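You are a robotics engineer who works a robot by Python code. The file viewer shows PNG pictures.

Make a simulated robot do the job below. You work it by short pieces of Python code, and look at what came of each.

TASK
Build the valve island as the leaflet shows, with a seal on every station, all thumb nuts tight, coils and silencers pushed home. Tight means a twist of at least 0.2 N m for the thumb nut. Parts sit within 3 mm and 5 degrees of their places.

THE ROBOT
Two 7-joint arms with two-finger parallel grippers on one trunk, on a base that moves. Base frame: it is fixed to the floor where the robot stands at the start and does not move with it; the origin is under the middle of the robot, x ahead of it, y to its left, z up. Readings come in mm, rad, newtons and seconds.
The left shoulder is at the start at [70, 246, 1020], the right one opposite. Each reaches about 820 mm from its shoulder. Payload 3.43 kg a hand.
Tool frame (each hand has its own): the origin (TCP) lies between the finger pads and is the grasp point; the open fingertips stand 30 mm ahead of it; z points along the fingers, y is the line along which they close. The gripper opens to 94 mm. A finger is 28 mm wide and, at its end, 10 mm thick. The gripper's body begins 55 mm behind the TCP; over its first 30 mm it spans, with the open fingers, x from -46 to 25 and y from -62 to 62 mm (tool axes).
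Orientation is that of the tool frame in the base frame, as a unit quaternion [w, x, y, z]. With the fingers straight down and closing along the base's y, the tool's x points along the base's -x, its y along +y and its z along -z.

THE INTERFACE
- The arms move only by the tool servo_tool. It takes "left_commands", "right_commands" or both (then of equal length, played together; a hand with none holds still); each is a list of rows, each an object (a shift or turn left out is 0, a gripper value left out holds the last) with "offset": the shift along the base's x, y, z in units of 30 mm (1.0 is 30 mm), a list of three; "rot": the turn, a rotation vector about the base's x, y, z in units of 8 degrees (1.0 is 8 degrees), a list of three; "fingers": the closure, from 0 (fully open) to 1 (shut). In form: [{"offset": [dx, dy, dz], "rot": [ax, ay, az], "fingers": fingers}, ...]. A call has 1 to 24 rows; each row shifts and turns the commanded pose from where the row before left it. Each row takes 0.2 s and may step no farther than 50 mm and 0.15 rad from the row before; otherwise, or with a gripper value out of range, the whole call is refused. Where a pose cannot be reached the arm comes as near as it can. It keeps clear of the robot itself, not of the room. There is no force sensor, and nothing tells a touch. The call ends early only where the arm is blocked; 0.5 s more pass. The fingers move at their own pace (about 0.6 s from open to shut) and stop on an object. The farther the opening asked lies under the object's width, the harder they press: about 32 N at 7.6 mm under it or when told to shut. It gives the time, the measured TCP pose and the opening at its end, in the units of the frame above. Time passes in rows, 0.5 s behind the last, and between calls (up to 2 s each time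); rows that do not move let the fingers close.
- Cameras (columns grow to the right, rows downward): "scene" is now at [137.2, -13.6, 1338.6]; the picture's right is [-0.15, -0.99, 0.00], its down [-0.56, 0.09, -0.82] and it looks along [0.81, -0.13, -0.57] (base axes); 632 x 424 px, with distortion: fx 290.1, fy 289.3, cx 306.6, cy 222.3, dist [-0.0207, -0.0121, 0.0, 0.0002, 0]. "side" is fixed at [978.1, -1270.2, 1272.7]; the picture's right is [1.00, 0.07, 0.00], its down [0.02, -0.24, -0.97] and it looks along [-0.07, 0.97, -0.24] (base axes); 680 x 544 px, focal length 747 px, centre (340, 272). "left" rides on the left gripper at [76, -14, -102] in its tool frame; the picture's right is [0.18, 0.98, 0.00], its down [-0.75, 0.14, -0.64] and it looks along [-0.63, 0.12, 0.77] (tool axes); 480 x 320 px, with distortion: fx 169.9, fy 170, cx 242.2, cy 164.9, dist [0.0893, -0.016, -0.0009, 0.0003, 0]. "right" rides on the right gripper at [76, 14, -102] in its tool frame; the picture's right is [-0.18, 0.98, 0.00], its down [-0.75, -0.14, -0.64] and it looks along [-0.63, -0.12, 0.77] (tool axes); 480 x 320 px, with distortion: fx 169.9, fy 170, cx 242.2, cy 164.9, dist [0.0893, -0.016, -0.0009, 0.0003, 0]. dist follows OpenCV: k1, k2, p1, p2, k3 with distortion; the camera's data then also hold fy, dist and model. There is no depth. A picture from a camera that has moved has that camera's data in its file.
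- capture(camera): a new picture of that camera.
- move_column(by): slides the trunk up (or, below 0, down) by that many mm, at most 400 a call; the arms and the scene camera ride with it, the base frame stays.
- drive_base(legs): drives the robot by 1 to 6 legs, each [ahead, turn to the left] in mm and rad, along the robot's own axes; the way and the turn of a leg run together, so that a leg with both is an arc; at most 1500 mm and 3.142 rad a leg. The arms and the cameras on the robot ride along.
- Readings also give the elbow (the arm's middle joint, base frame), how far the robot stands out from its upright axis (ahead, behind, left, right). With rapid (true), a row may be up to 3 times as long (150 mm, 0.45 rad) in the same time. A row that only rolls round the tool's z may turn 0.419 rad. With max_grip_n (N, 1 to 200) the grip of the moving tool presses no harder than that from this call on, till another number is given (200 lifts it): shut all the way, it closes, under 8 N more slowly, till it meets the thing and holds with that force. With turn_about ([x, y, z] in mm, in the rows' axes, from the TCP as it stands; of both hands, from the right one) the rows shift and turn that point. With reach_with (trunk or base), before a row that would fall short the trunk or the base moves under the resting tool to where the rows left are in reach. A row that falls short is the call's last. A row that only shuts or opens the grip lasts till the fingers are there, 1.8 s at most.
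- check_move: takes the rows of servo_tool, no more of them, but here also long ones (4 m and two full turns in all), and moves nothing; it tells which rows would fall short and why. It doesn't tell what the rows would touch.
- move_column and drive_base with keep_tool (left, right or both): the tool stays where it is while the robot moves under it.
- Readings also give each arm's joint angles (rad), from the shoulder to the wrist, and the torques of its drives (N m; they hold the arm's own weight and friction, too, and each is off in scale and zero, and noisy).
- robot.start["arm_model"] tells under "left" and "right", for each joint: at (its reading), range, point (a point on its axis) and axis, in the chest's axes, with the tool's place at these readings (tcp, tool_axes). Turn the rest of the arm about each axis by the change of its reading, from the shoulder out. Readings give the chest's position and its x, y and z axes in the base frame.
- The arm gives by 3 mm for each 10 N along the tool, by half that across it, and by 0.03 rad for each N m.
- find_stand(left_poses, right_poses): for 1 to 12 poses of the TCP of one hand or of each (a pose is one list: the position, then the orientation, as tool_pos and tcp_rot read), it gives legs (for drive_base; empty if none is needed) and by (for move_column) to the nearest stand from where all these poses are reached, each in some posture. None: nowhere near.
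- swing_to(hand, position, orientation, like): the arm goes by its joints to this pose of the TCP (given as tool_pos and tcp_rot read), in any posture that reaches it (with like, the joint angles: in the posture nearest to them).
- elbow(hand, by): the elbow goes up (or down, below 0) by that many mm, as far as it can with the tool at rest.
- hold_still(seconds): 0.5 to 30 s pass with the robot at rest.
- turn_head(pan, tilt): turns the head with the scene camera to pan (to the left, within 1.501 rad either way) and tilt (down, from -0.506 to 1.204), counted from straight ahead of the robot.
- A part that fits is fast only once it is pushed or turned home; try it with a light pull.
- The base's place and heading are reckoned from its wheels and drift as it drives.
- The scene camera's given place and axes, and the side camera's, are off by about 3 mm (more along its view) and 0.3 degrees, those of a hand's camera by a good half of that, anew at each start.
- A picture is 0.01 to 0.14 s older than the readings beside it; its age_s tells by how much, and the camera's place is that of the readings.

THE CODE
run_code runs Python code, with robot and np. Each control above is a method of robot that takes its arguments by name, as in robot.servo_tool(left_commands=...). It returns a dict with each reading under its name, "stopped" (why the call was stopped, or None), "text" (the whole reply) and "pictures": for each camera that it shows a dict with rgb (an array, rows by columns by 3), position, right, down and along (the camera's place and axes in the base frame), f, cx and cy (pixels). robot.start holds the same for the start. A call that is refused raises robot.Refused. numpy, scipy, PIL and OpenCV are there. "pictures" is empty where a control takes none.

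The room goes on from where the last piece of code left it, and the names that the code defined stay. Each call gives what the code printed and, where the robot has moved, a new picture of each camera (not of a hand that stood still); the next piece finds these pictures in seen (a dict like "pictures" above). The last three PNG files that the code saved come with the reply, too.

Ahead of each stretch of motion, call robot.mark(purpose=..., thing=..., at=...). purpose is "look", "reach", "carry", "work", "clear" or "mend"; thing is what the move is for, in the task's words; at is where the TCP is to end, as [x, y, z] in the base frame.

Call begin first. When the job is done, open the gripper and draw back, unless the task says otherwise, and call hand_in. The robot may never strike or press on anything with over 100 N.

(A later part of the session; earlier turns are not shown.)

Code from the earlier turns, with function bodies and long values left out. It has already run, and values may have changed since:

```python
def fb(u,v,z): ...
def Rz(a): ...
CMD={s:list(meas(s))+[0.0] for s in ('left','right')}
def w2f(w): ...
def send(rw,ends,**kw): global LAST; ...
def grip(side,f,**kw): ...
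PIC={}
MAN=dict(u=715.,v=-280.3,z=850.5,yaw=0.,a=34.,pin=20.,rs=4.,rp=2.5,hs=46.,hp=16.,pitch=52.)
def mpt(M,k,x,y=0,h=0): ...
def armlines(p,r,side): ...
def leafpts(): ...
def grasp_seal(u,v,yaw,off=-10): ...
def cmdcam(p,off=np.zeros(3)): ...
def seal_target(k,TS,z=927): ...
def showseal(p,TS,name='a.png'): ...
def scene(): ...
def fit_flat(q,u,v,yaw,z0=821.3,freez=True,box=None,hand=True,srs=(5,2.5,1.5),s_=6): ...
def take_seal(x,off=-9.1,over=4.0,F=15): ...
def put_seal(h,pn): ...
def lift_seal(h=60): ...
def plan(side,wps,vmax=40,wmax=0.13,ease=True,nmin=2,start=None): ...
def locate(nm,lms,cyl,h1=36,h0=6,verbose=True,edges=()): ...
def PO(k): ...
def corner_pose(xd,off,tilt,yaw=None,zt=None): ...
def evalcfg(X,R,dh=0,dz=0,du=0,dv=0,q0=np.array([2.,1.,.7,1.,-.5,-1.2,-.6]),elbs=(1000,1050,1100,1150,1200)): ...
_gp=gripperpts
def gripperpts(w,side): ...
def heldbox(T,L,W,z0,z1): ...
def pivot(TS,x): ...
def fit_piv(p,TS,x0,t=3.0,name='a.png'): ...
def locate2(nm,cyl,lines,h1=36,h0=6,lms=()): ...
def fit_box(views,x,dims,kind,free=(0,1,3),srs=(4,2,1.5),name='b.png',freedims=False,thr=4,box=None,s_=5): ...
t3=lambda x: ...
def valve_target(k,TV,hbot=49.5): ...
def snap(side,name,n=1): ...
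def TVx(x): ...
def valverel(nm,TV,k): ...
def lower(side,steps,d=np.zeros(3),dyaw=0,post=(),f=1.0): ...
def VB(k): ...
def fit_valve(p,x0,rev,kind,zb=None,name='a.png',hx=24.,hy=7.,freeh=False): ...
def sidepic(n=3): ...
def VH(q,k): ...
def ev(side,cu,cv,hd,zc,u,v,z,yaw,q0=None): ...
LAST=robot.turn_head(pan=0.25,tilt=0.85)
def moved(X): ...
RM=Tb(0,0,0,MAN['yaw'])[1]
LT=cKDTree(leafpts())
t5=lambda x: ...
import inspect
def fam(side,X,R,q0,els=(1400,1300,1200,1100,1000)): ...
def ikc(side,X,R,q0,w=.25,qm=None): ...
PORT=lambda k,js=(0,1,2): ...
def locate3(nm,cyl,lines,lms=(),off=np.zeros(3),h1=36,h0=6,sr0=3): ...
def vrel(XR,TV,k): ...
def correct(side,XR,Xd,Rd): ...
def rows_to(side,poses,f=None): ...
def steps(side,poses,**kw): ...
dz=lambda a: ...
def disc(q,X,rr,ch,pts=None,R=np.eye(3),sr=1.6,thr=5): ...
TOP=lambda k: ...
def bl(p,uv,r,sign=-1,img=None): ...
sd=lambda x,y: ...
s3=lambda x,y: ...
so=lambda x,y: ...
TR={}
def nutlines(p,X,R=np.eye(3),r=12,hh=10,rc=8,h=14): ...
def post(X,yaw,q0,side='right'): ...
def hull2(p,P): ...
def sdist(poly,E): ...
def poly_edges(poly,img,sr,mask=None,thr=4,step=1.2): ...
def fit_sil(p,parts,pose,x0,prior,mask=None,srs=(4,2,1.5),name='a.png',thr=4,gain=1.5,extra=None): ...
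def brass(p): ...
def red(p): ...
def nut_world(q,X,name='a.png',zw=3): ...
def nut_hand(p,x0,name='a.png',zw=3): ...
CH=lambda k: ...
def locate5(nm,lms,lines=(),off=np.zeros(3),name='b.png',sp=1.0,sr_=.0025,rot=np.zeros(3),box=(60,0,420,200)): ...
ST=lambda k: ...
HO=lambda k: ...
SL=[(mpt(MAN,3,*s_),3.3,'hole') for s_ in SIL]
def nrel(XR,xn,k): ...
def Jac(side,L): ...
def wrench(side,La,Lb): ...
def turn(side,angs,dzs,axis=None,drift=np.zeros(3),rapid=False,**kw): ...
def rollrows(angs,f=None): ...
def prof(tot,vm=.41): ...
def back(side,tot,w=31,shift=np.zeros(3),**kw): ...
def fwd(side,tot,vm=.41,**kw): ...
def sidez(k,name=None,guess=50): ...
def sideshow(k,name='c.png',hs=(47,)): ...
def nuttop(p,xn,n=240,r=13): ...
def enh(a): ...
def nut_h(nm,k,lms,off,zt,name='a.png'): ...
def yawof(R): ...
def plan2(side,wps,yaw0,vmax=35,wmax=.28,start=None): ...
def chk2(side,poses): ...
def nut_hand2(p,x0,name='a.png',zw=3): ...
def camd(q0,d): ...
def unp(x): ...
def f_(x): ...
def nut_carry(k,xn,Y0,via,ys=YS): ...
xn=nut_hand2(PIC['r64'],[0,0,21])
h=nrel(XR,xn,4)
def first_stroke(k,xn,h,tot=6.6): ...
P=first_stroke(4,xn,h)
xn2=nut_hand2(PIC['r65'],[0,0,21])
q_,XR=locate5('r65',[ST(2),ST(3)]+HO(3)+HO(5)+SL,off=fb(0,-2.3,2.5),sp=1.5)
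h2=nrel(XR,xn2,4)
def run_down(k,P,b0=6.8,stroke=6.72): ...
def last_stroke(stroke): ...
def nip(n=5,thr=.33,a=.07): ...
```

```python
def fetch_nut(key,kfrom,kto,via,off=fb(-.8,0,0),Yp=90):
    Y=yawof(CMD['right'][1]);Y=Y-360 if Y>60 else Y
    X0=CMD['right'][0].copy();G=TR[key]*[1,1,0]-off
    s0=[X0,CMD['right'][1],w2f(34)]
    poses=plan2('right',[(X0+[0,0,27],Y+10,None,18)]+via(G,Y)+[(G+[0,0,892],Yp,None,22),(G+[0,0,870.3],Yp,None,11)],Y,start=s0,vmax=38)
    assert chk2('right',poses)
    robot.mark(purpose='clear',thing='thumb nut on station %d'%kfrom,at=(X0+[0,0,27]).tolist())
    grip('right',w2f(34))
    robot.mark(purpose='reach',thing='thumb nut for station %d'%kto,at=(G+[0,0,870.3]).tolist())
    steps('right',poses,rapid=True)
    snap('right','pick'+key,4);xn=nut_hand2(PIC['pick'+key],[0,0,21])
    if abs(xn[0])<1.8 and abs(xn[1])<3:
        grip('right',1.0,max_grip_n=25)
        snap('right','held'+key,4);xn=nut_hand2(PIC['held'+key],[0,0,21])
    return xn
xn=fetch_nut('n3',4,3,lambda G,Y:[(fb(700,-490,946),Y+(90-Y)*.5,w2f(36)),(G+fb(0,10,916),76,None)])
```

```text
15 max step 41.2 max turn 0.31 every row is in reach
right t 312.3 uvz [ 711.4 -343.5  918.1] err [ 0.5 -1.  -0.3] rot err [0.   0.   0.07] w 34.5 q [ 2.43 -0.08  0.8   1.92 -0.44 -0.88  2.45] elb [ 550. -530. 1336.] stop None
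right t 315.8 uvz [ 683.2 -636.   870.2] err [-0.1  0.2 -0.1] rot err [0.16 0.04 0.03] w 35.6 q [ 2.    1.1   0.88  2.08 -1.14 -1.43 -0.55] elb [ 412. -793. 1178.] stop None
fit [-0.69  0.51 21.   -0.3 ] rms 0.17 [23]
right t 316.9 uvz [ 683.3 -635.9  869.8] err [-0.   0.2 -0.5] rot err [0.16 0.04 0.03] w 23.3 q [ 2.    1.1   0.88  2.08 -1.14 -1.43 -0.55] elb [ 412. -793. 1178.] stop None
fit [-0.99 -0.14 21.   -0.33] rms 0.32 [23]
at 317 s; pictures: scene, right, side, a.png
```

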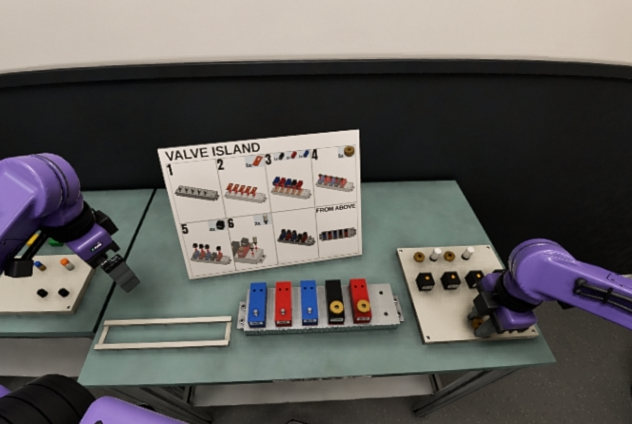

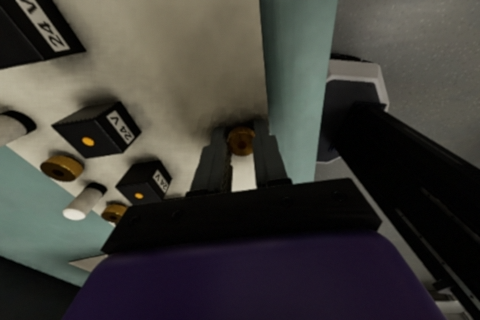

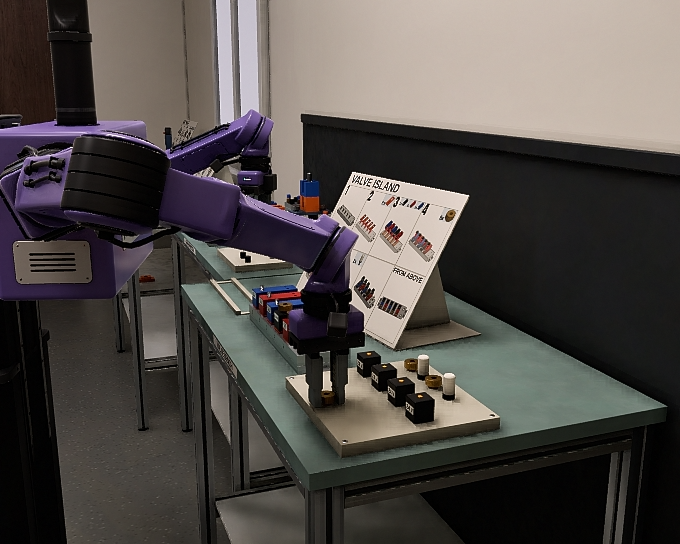

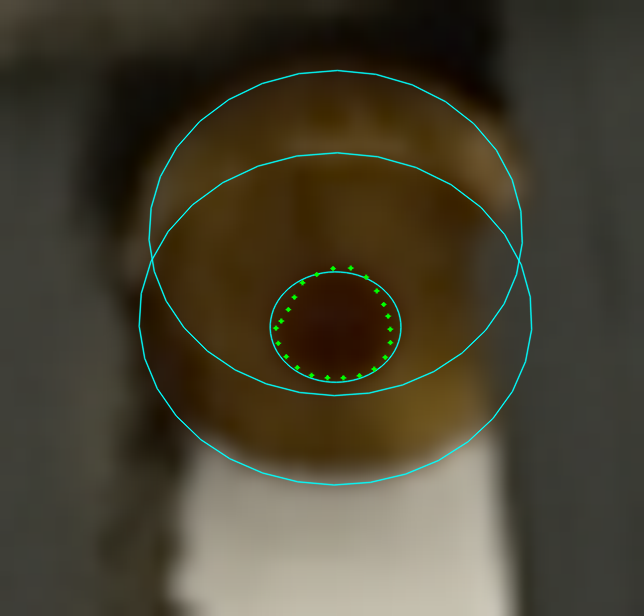

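```python
OFFS=fb(.4,-2.5,-1.2)
def lms_for(k):
    return [ST(j) for j in range(1,k)]+sum([HO(j) for j in (1,2,3,5)],[])+SL
def carry_nut(k,xn,via,ys):
    poses,Xt=nut_carry(k,xn,90,via,ys=ys);assert chk2('right',poses)
    robot.mark(purpose='carry',thing='thumb nut to the stud of station %d'%k,at=(Xt-[0,0,10]).tolist())
    steps('right',poses,rapid=True)
    nm='hov%d'%k;snap('right',nm,4);xn=nut_hand2(PIC[nm],[0,0,21])
    q_,XR=locate5(nm,lms_for(k),off=OFFS,sp=1.5);h=nrel(XR,xn,k);sideshow(k,hs=(h[2]+14,))
    rows=[dict(rot=[0,0,-5/np.radians(8)])]+rollrows([.1]*23);print(robot.check_move(right_commands=rows)['text'])
    return xn,h
xn,h=carry_nut(3,xn,lambda Xt:[(fb(698,-495,945),165,None)],266)
```

```text
15 max step 42.3 max turn 0.33 every row is in reach
right t 320.4 uvz [ 711.6 -290.   931.2] err [ 0.3 -0.4 -0.3] rot err [-0.15  0.38  0.06] w 23.3 q [ 1.63  0.15  1.49  1.81 -0.96 -1.8  -2.72] elb [ 616. -611. 1147.] stop None
fit [-0.61 -0.14 21.   -0.22] rms 0.08 [23]
hov3 true-cmd [-0.3 -2.3 -0.2] rot [0.02 0.02 0.01] res px [[0.0, 0.2], [0.3, -0.8], [0.3, -0.7], [-0.7, 0.2], [-0.6, 0.1]]
nut bottom rel. stud [-0.65  0.61 47.47]
right hand would fall short: row 18, 19, 20, 21, 22, 23, 24 (row 18: the arm would meet the robot's body; short by 0.0 mm and 0.14 rad; another posture of the arm reaches the last pose; with reach_with the robot looks for a place from which the rows are in reach)
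at 320 s; pictures: scene, right, side, a.png, b.png, c.png
```

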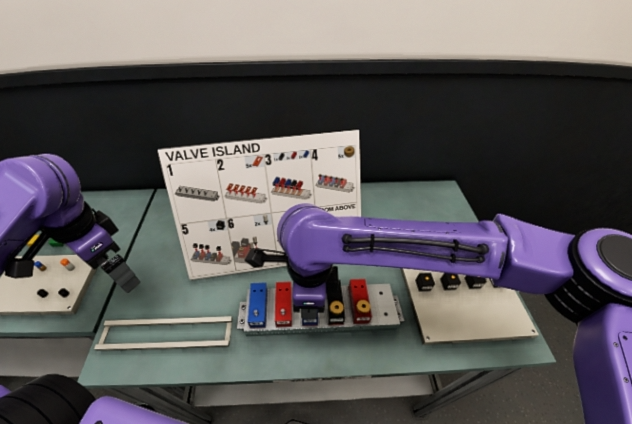

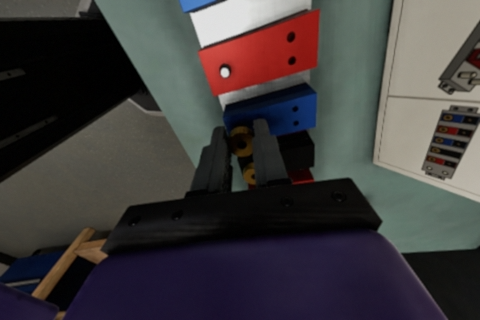

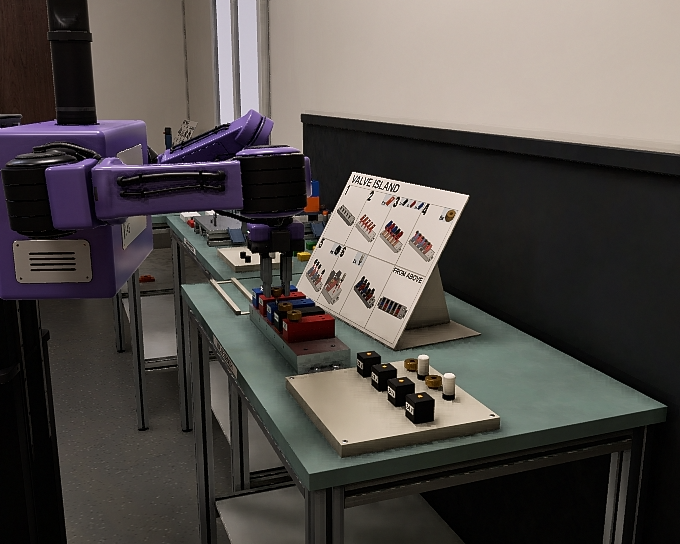

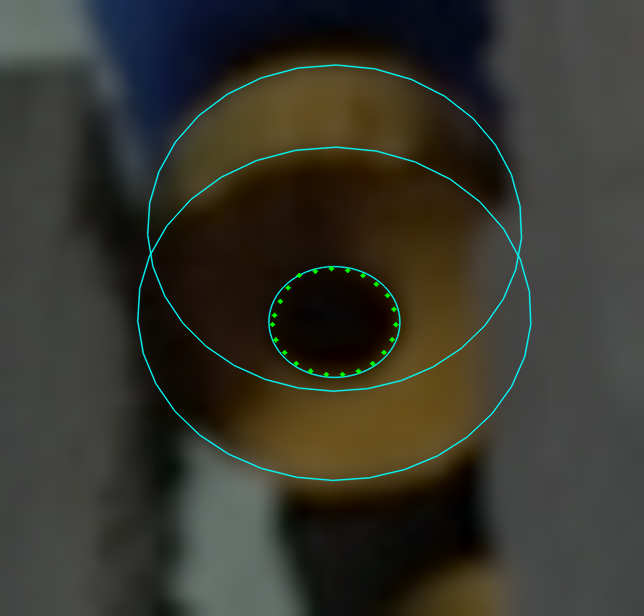

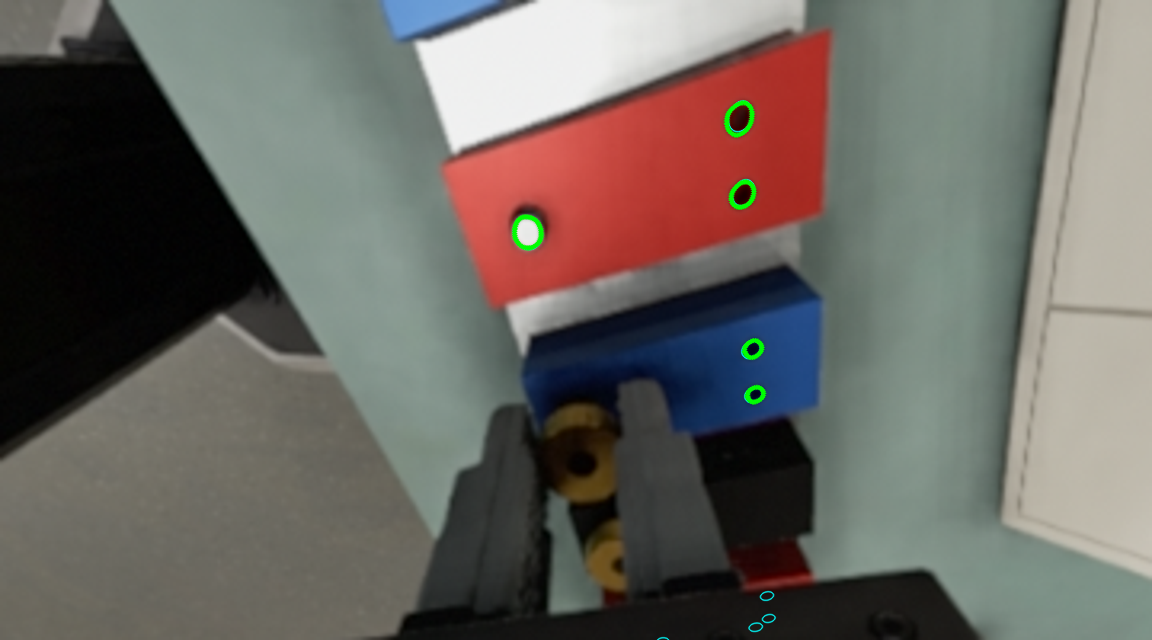

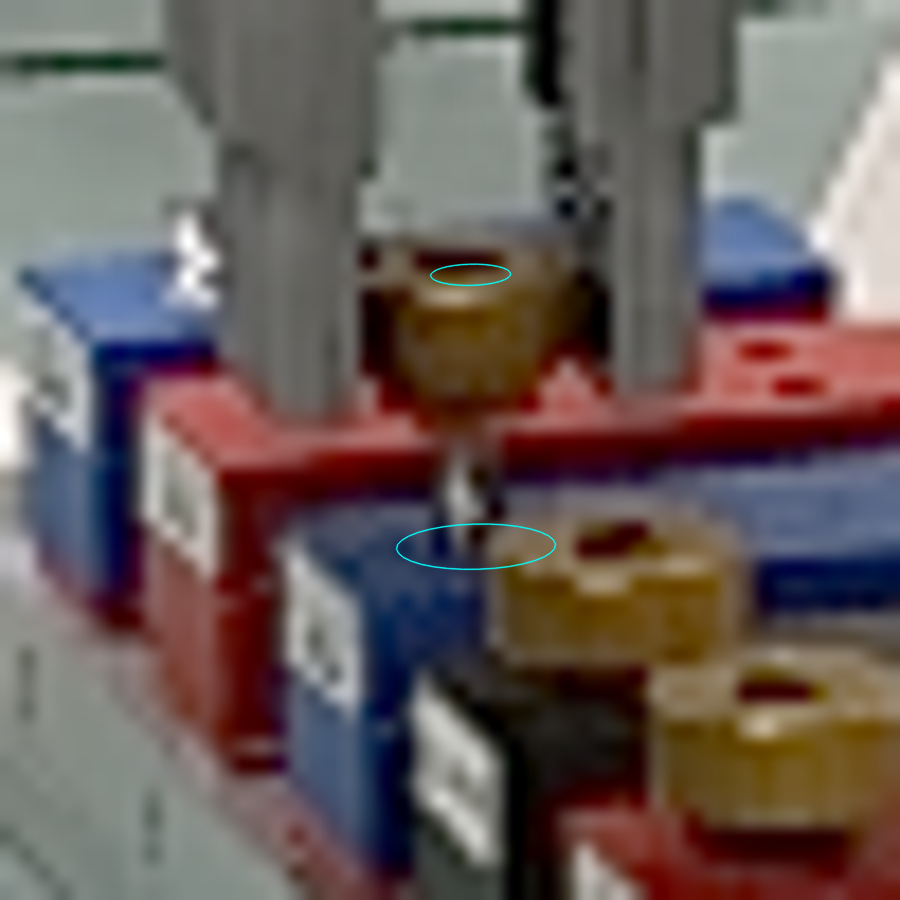

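```python
def start_nut(k,xn,h,tot):
    robot.mark(purpose='work',thing='screw thumb nut on station %d tight'%k,at=(mpt(MAN,k,0,0,69)).tolist())
    P=first_stroke(k,xn,h,tot)
    nm='on%d'%k;snap('right',nm,4);xn2=nut_hand2(PIC[nm],[0,0,21])
    q_,XR=locate5(nm,lms_for(k),off=fb(0,-2.3,2),sp=1.5);h2=nrel(XR,xn2,k);sideshow(k,hs=(h2[2]+14,));return P,h2,xn2
P,h2,xn2=start_nut(3,xn,h,6.5)
print(robot.check_move(right_commands=[dict(rot=[0,0,6/np.radians(8)])]+rollrows([-.05]*23))['text'])
```

```text
right t 325.8 uvz [ 711.1 -291.3  921.7] err [-0.9 -1.   3.8] rot err [-0.16 -0.01  0.47] w 23.2 q [ 2.48 -0.26  0.84  1.81 -0.26 -0.88  2.98] elb [ 546. -476. 1338.] stop None
   J7 0.0
fit [-0.78 -0.07 21.   -0.5 ] rms 0.07 [23]
on3 true-cmd [-0.7 -2.3  2.7] rot [0.02 0.03 0.06] res px [[0.1, 0.3], [-0.1, -1.0], [0.1, -0.9], [-0.4, 0.1], [-0.5, 0.1]]
nut bottom rel. stud [-0.39 -0.21 36.78]
every row is in reach
at 326 s; pictures: scene, right, side, a.png, b.png, c.png
```

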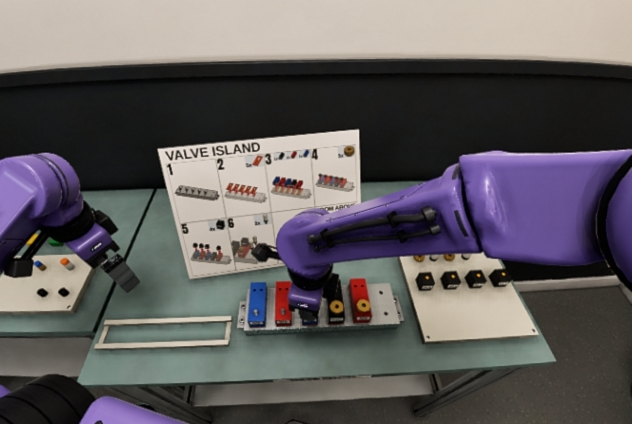

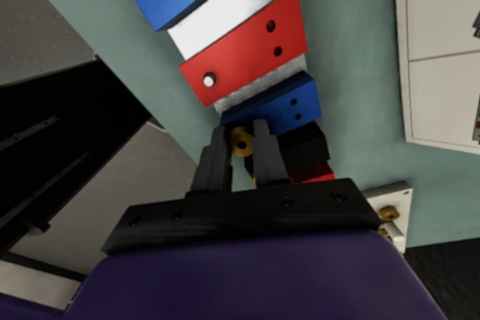

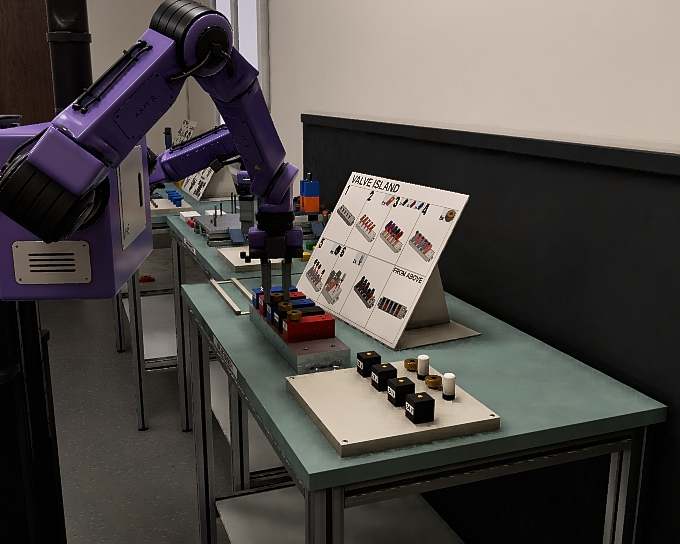

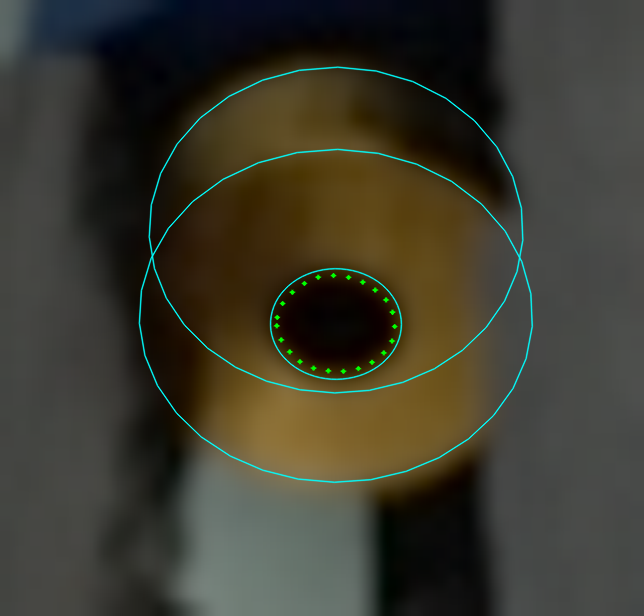

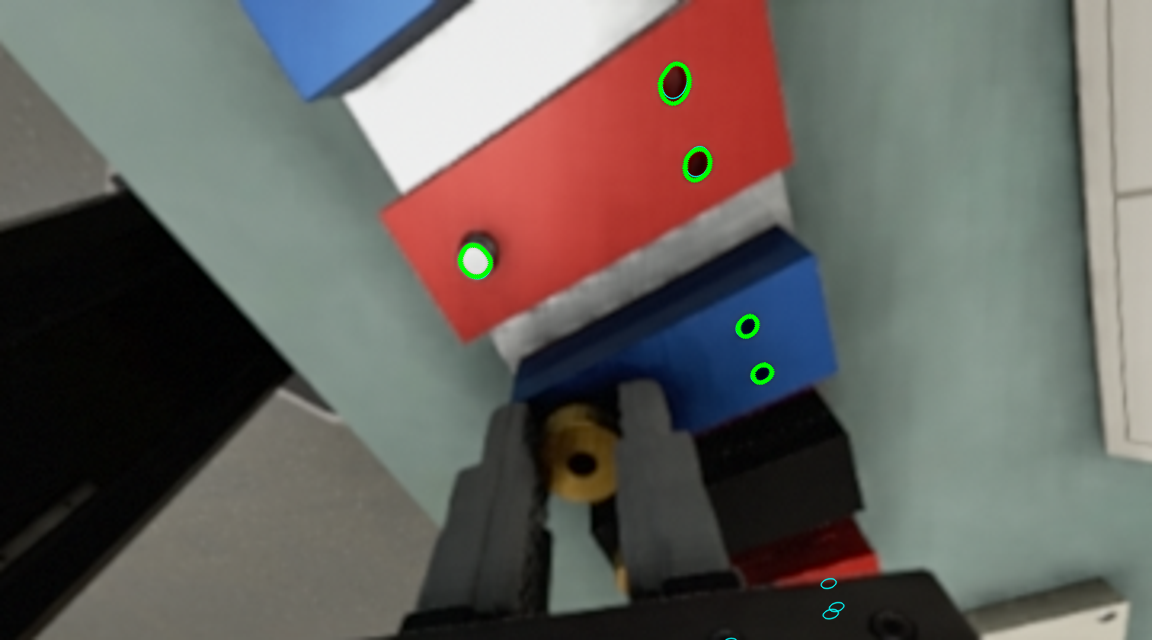

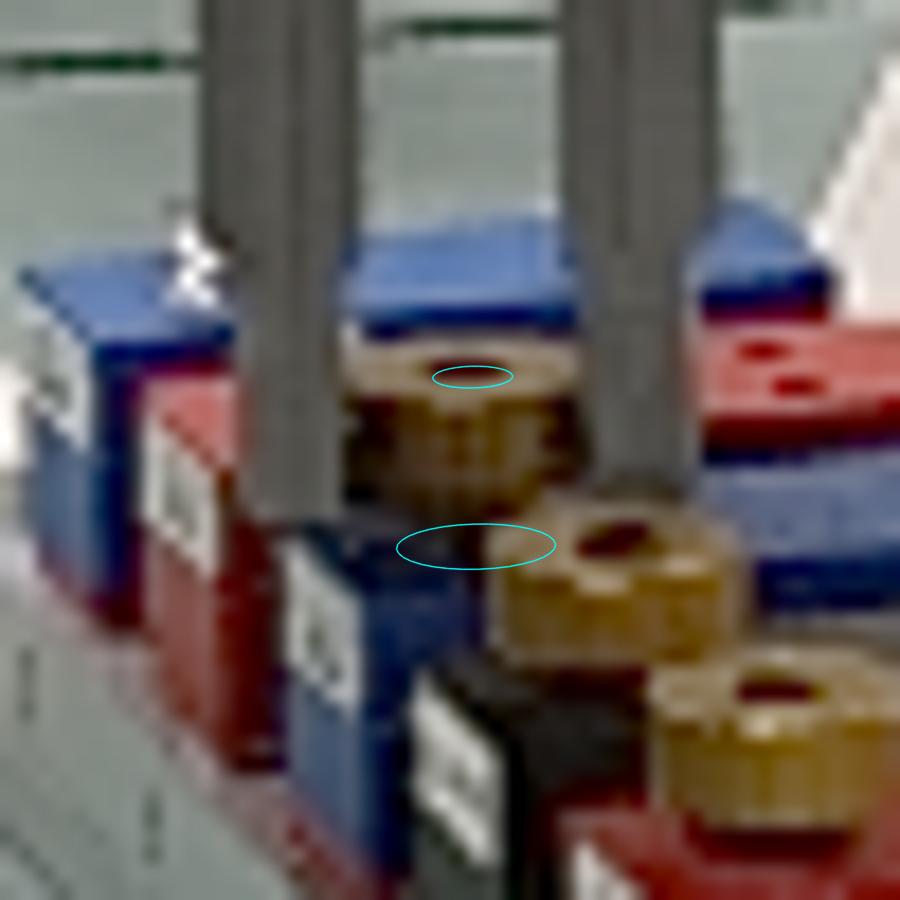

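```python
def reach_fwd(want):
    rows=[dict(rot=[0,0,-(want-1.15)/np.radians(8)])]+rollrows([.05]*23);t=robot.check_move(right_commands=rows)['text']
    if 'every row' in t: return want
    import re;r=int(re.search(r'row (\d+)',t).group(1));return want-1.15+.05*(r-2)-.05
def run_down(k,P,done,b0=6.9,stroke=6.75,total=25.9):
    X=CMD['right'][0];shift=P*[1,1,0]+[0,0,918.4]-X
    t=robot.check_move(right_commands=rollrows(prof(-b0)))['text'];assert 'every row' in t,t
    back('right',b0,shift=shift,max_grip_n=200)
    for i in range(2):
        s_=reach_fwd(stroke);t_=fwd('right',s_);done+=s_
        if t_>.25: print('early');return t_
        back('right',s_)
    room=reach_fwd(stroke+.1);s_=min(total-done,room-.28);t_=last_stroke(s_);done+=s_;print('turns',done/2/np.pi,'room',room-s_)
    if t_<.33: t_=nip(int((room-s_)/.14))
    return t_
t_=run_down(3,P,6.5)
snap('right','end3',4)
nut_h('end3',3,lms_for(3),fb(0,-2.3,0),47.4)
sideshow(3)
```

```text
right t 331.1 uvz [ 710.8 -291.4  917.5] err [-0.9 -0.6 -0.9] rot err [-0.26 -0.02  0.26] w 23.6 q [ 1.25  0.13  1.76  1.81 -1.05 -2.23 -2.92] elb [ 603. -601. 1047.] stop None
right t 335.9 uvz [ 711.4 -290.5  917.3] err [-0.4  0.3 -1.1] rot err [0.04 0.25 0.04] w 23.6 q [ 2.44 -0.23  0.85  1.82 -0.33 -0.9   2.88] elb [ 553. -482. 1330.] stop None
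   J7 torque -0.05 w 23.6
right t 341.6 uvz [ 710.8 -291.4  917.2] err [-0.9 -0.6 -1.2] rot err [-0.15 -0.06  0.15] w 23.4 q [ 1.26  0.13  1.76  1.81 -1.05 -2.23 -2.92] elb [ 603. -602. 1048.] stop None
right t 345.7 uvz [ 711.  -290.9  916. ] err [-0.8 -0.  -2.4] rot err [-0.05  0.32 -0.37] w 23.4 q [ 2.42 -0.22  0.86  1.81 -0.34 -0.91  2.91] elb [ 554. -486. 1329.] stop None
   J7 torque 0.03 w 23.4
right t 350.9 uvz [ 711.5 -291.6  917.8] err [-0.2 -0.7 -0.6] rot err [-0.27  0.24  0.26] w 23.4 q [ 1.25  0.13  1.77  1.81 -1.04 -2.24 -2.92] elb [ 607. -600. 1044.] stop None
right t 355.8 uvz [ 710.4 -292.1  916.1] err [-1.4 -1.3 -2.3] rot err [0.  0.  0.3] w 23.4 q [ 2.25 -0.09  0.98  1.82 -0.61 -1.05  2.28] elb [ 577. -531. 1299.] stop None
   FINAL J7 torque 0.08 20
turns 4.122113026080089 room 0.9500000000000011
right t 356.7 uvz [ 710.4 -292.1  916.1] err [-1.4 -1.3 -2.3] rot err [0.25 0.05 0.9 ] w 23.4 q [ 2.29 -0.11  0.95  1.82 -0.57 -1.02  2.38] elb [ 572. -522. 1308.] stop None
   nip J7 0.3 w 23.4
right t 357.5 uvz [ 710.4 -292.1  916.1] err [-1.4 -1.3 -2.3] rot err [0.15 0.07 0.73] w 23.4 q [ 2.31 -0.13  0.94  1.82 -0.54 -1.    2.49] elb [ 572. -521. 1309.] stop None
   nip J7 0.29 w 23.4
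right t 358.3 uvz [ 710.4 -292.1  916.1] err [-1.4 -1.3 -2.3] rot err [0.15 0.06 0.62] w 23.4 q [ 2.34 -0.15  0.92  1.82 -0.49 -0.96  2.59] elb [ 565. -512. 1318.] stop None
   nip J7 0.32 w 23.4
right t 359.7 uvz [ 710.5 -292.1  916.1] err [-1.2 -1.3 -2.3] rot err [0.05 0.1  0.39] w 23.5 q [ 2.37 -0.17  0.9   1.82 -0.45 -0.95  2.7 ] elb [ 563. -503. 1319.] stop None
   nip J7 0.18 w 23.5
right t 360.6 uvz [ 710.5 -292.1  916.2] err [-1.2 -1.3 -2.2] rot err [0.22 0.13 0.76] w 23.5 q [ 2.4  -0.19  0.88  1.82 -0.4  -0.92  2.79] elb [ 557. -499. 1323.] stop None
   nip J7 0.4 w 23.5
end3 true-cmd [-0.7 -1.9 -2. ] rot [0.08 0.05 0.22] res px [[-0.0, 0.7], [0.1, -0.8], [0.2, -0.8], [-0.4, -0.9], [-0.0, -0.8]]
fit [ 0.3  -0.38  0.45  0.12] rms 0.27 [23, 23]
end3 nut top 47.7
at 361 s; pictures: scene, right, side, a.png, c.png
```

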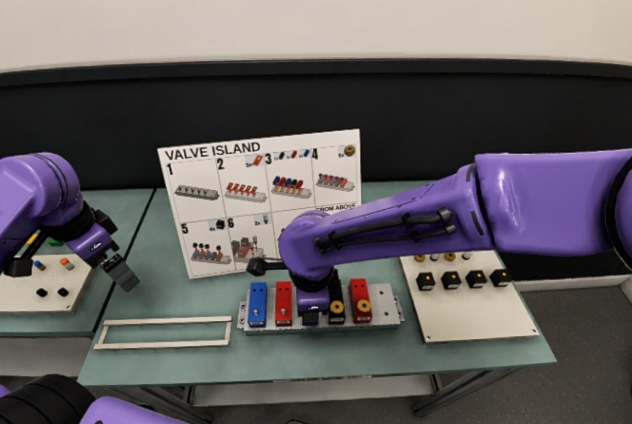

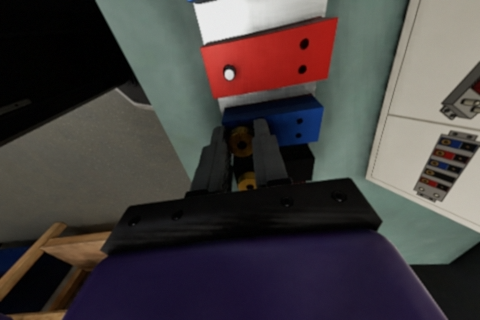

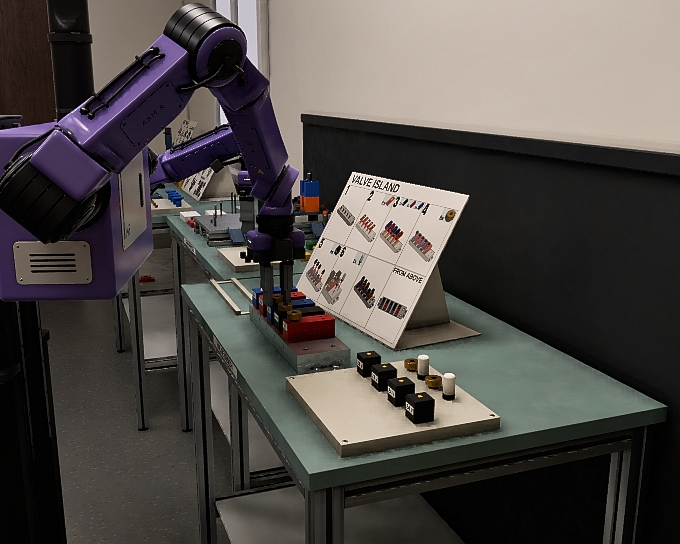

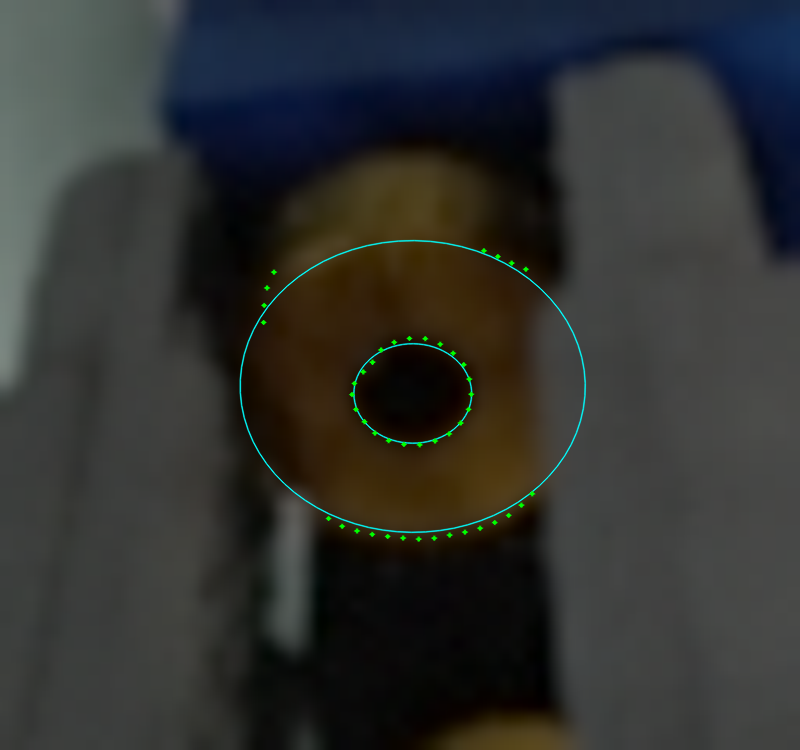

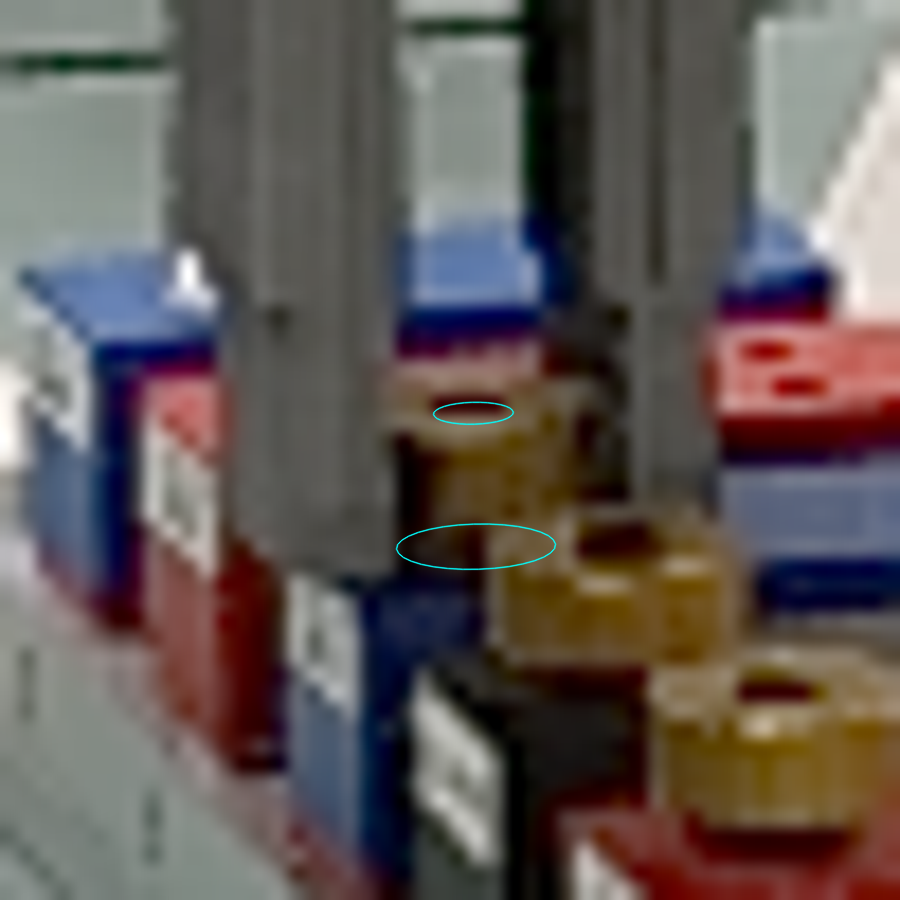

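```python
def clear2(side,poses):
    out=[]
    for P_ in poses:
        Gp=_gp(36,side)@P_[1].T+P_[0];out.append(LT.query(Gp)[0].min())
    print('leaflet clearance',np.min(out).round(0));return np.min(out)
src=inspect.getsource(fetch_nut).replace("(G+[0,0,892],Yp,None,22)","(G+[0,0,zv],Yp,None,22)").replace("Yp=90)","Yp=90,zv=892)").replace("assert chk2('right',poses)","assert chk2('right',poses) and clear2('right',poses)>40")
exec(src)
xn=fetch_nut('n4',3,2,lambda G,Y:[(fb(765,-450,948),Y+(90-Y)*.55,w2f(36)),(G+fb(-8,8,928),80,None)],zv=905)
```

```text
17 max step 40.2 max turn 0.32 every row is in reach
leaflet clearance 94.0
right t 362.2 uvz [ 711.1 -292.9  916.2] err [-0.6 -2.1 -2.2] rot err [0.02 0.26 0.03] w 34.4 q [ 2.4  -0.19  0.88  1.82 -0.39 -0.92  2.79] elb [ 556. -497. 1325.] stop None
right t 366.2 uvz [ 852.4 -564.2  869.7] err [-0.5 -1.5 -0.6] rot err [ 0.04 -0.16 -0.28] w 35.4 q [ 1.63  0.53  1.28  1.39 -1.   -1.58 -0.56] elb [ 558. -708. 1138.] stop None
fit [-1.64 -0.07 21.   -0.44] rms 0.07 [23]
right t 367.1 uvz [ 852.8 -564.3  869.9] err [-0.  -1.5 -0.4] rot err [ 0.04 -0.16 -0.28] w 23.8 q [ 1.63  0.53  1.28  1.39 -1.   -1.58 -0.56] elb [ 561. -706. 1140.] stop None
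fit [-2.19 -0.08 21.   -0.32] rms 0.2 [23]
at 367 s; pictures: scene, right, side, a.png
```

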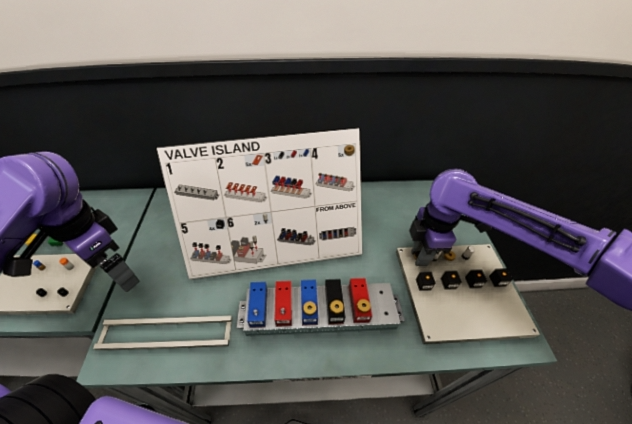

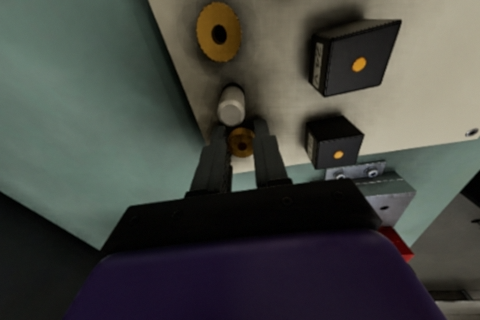

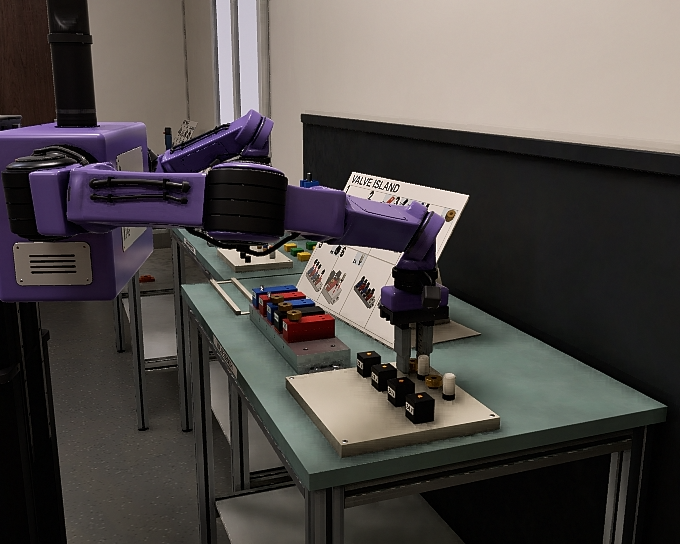

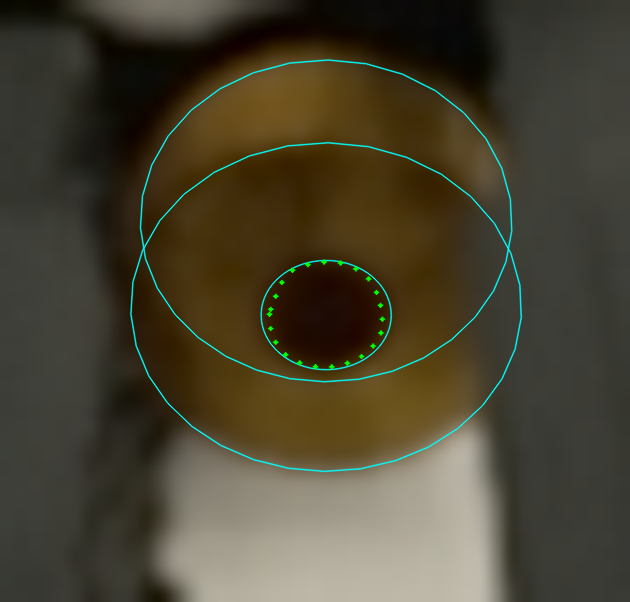

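```python
src=inspect.getsource(carry_nut).replace("assert chk2('right',poses)","assert chk2('right',poses) and clear2('right',poses)>40");exec(src)
src=inspect.getsource(nut_carry).replace("(G+[0,0,32],Y0+6,None,18)","(G+[0,0,38],Y0+2,None,20)");exec(src)
OFFS=fb(-.3,-2.2,-.4)
xn,h=carry_nut(2,[xn[0]+.3,xn[1],21],lambda Xt:[(fb(825,-528,936),118,None),(fb(755,-410,947),185,None)],272)
```

```text
16 max step 39.9 max turn 0.32 every row is in reach
leaflet clearance 97.0
right t 370.7 uvz [ 711.9 -237.5  931.3] err [ 0.1 -0.5  0.6] rot err [-0.39  0.24  0.29] w 23.8 q [ 1.41 -0.03  1.67  1.67 -1.   -2.1  -2.64] elb [ 627. -561. 1084.] stop None
fit [-2.1   0.03 21.   -0.17] rms 0.17 [23]
hov2 true-cmd [ 0.5 -3.1  0.1] rot [-0.   -0.01  0.07] res px [[-0.1, 0.1], [0.1, -0.0], [0.1, 0.1], [0.2, -0.4], [0.3, -0.4]]
nut bottom rel. stud [ 0.97 -1.12 46.97]
right hand would fall short: row 16, 17, 18, 19, 20, 21, 22, 23, 24 (row 16: the arm would meet the robot's body; short by 1.0 mm and 0.105 rad; another posture of the arm reaches the last pose; with reach_with the robot looks for a place from which the rows are in reach)
at 371 s; pictures: scene, right, side, a.png, b.png, c.png
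```

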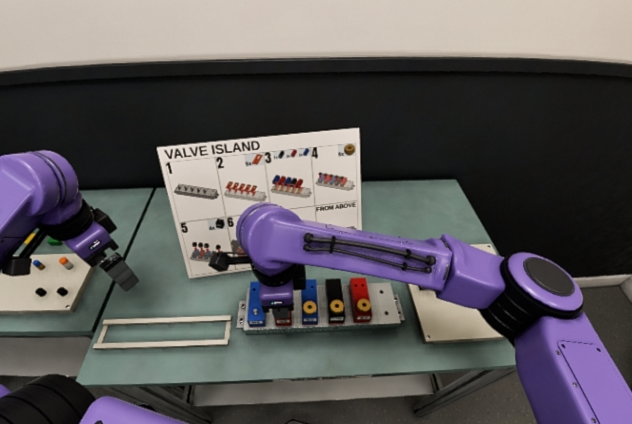

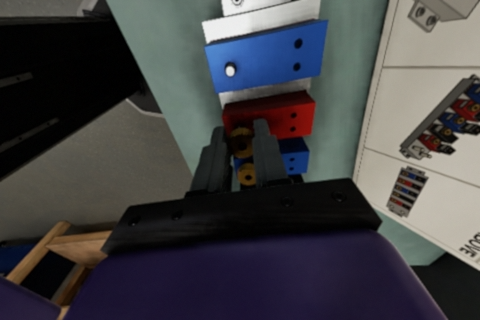

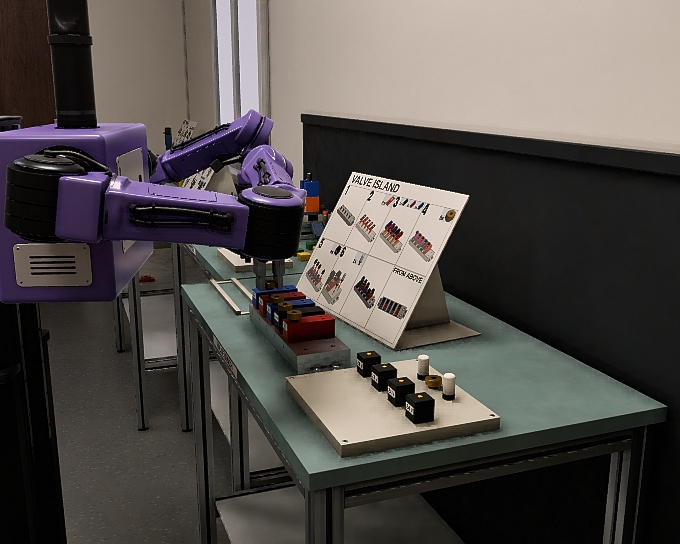

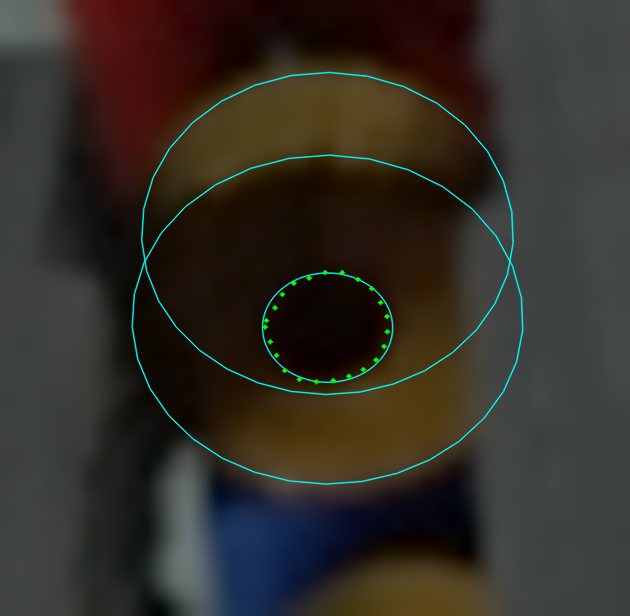

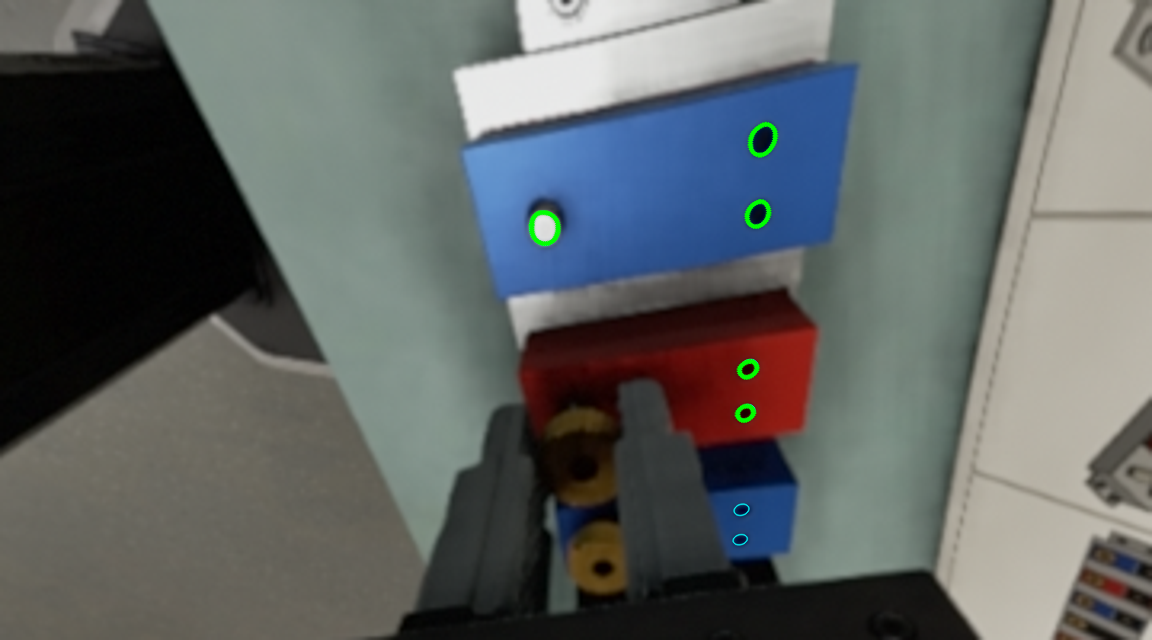

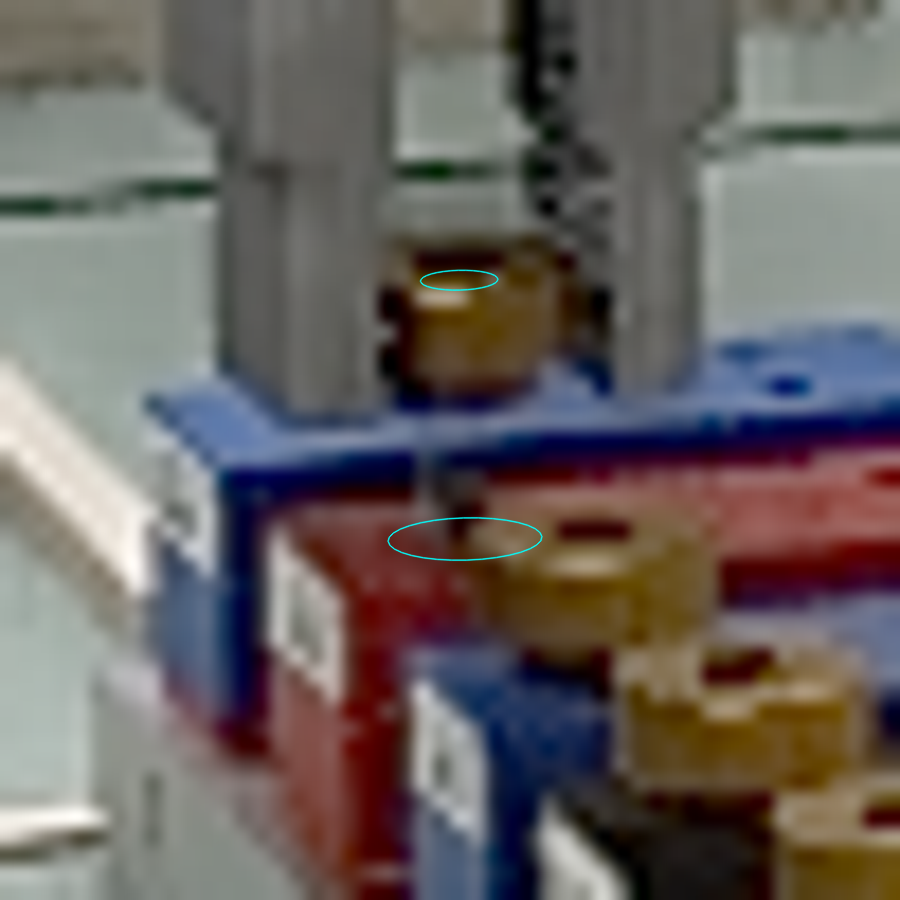

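```python
P,h2,xn2=start_nut(2,np.array([-1.75,.03,20.4]),np.array([.97,-.77,47.4]),6.35)
print(robot.check_move(right_commands=[dict(rot=[0,0,6/np.radians(8)])]+rollrows([-.05]*23))['text'])
```

```text
right t 376.1 uvz [ 709.3 -239.2  918.8] err [-1.6 -2.9  1.7] rot err [-0.22 -0.13  0.37] w 23.3 q [ 2.31 -0.28  0.99  1.68 -0.45 -1.05  3.  ] elb [ 575. -476. 1303.] stop None
   J7 0.05
fit [-2.94  0.11 21.   -0.47] rms 0.48 [23]
on2 true-cmd [ 0.6 -3.5  2.2] rot [ 0.   -0.    0.09] res px [[-0.1, 0.1], [0.1, 0.0], [0.1, 0.0], [0.2, -0.6], [0.3, -0.5]]
nut bottom rel. stud [ 0.03 -1.53 35.45]
every row is in reach
at 376 s; pictures: scene, right, side, a.png, b.png, c.png
```

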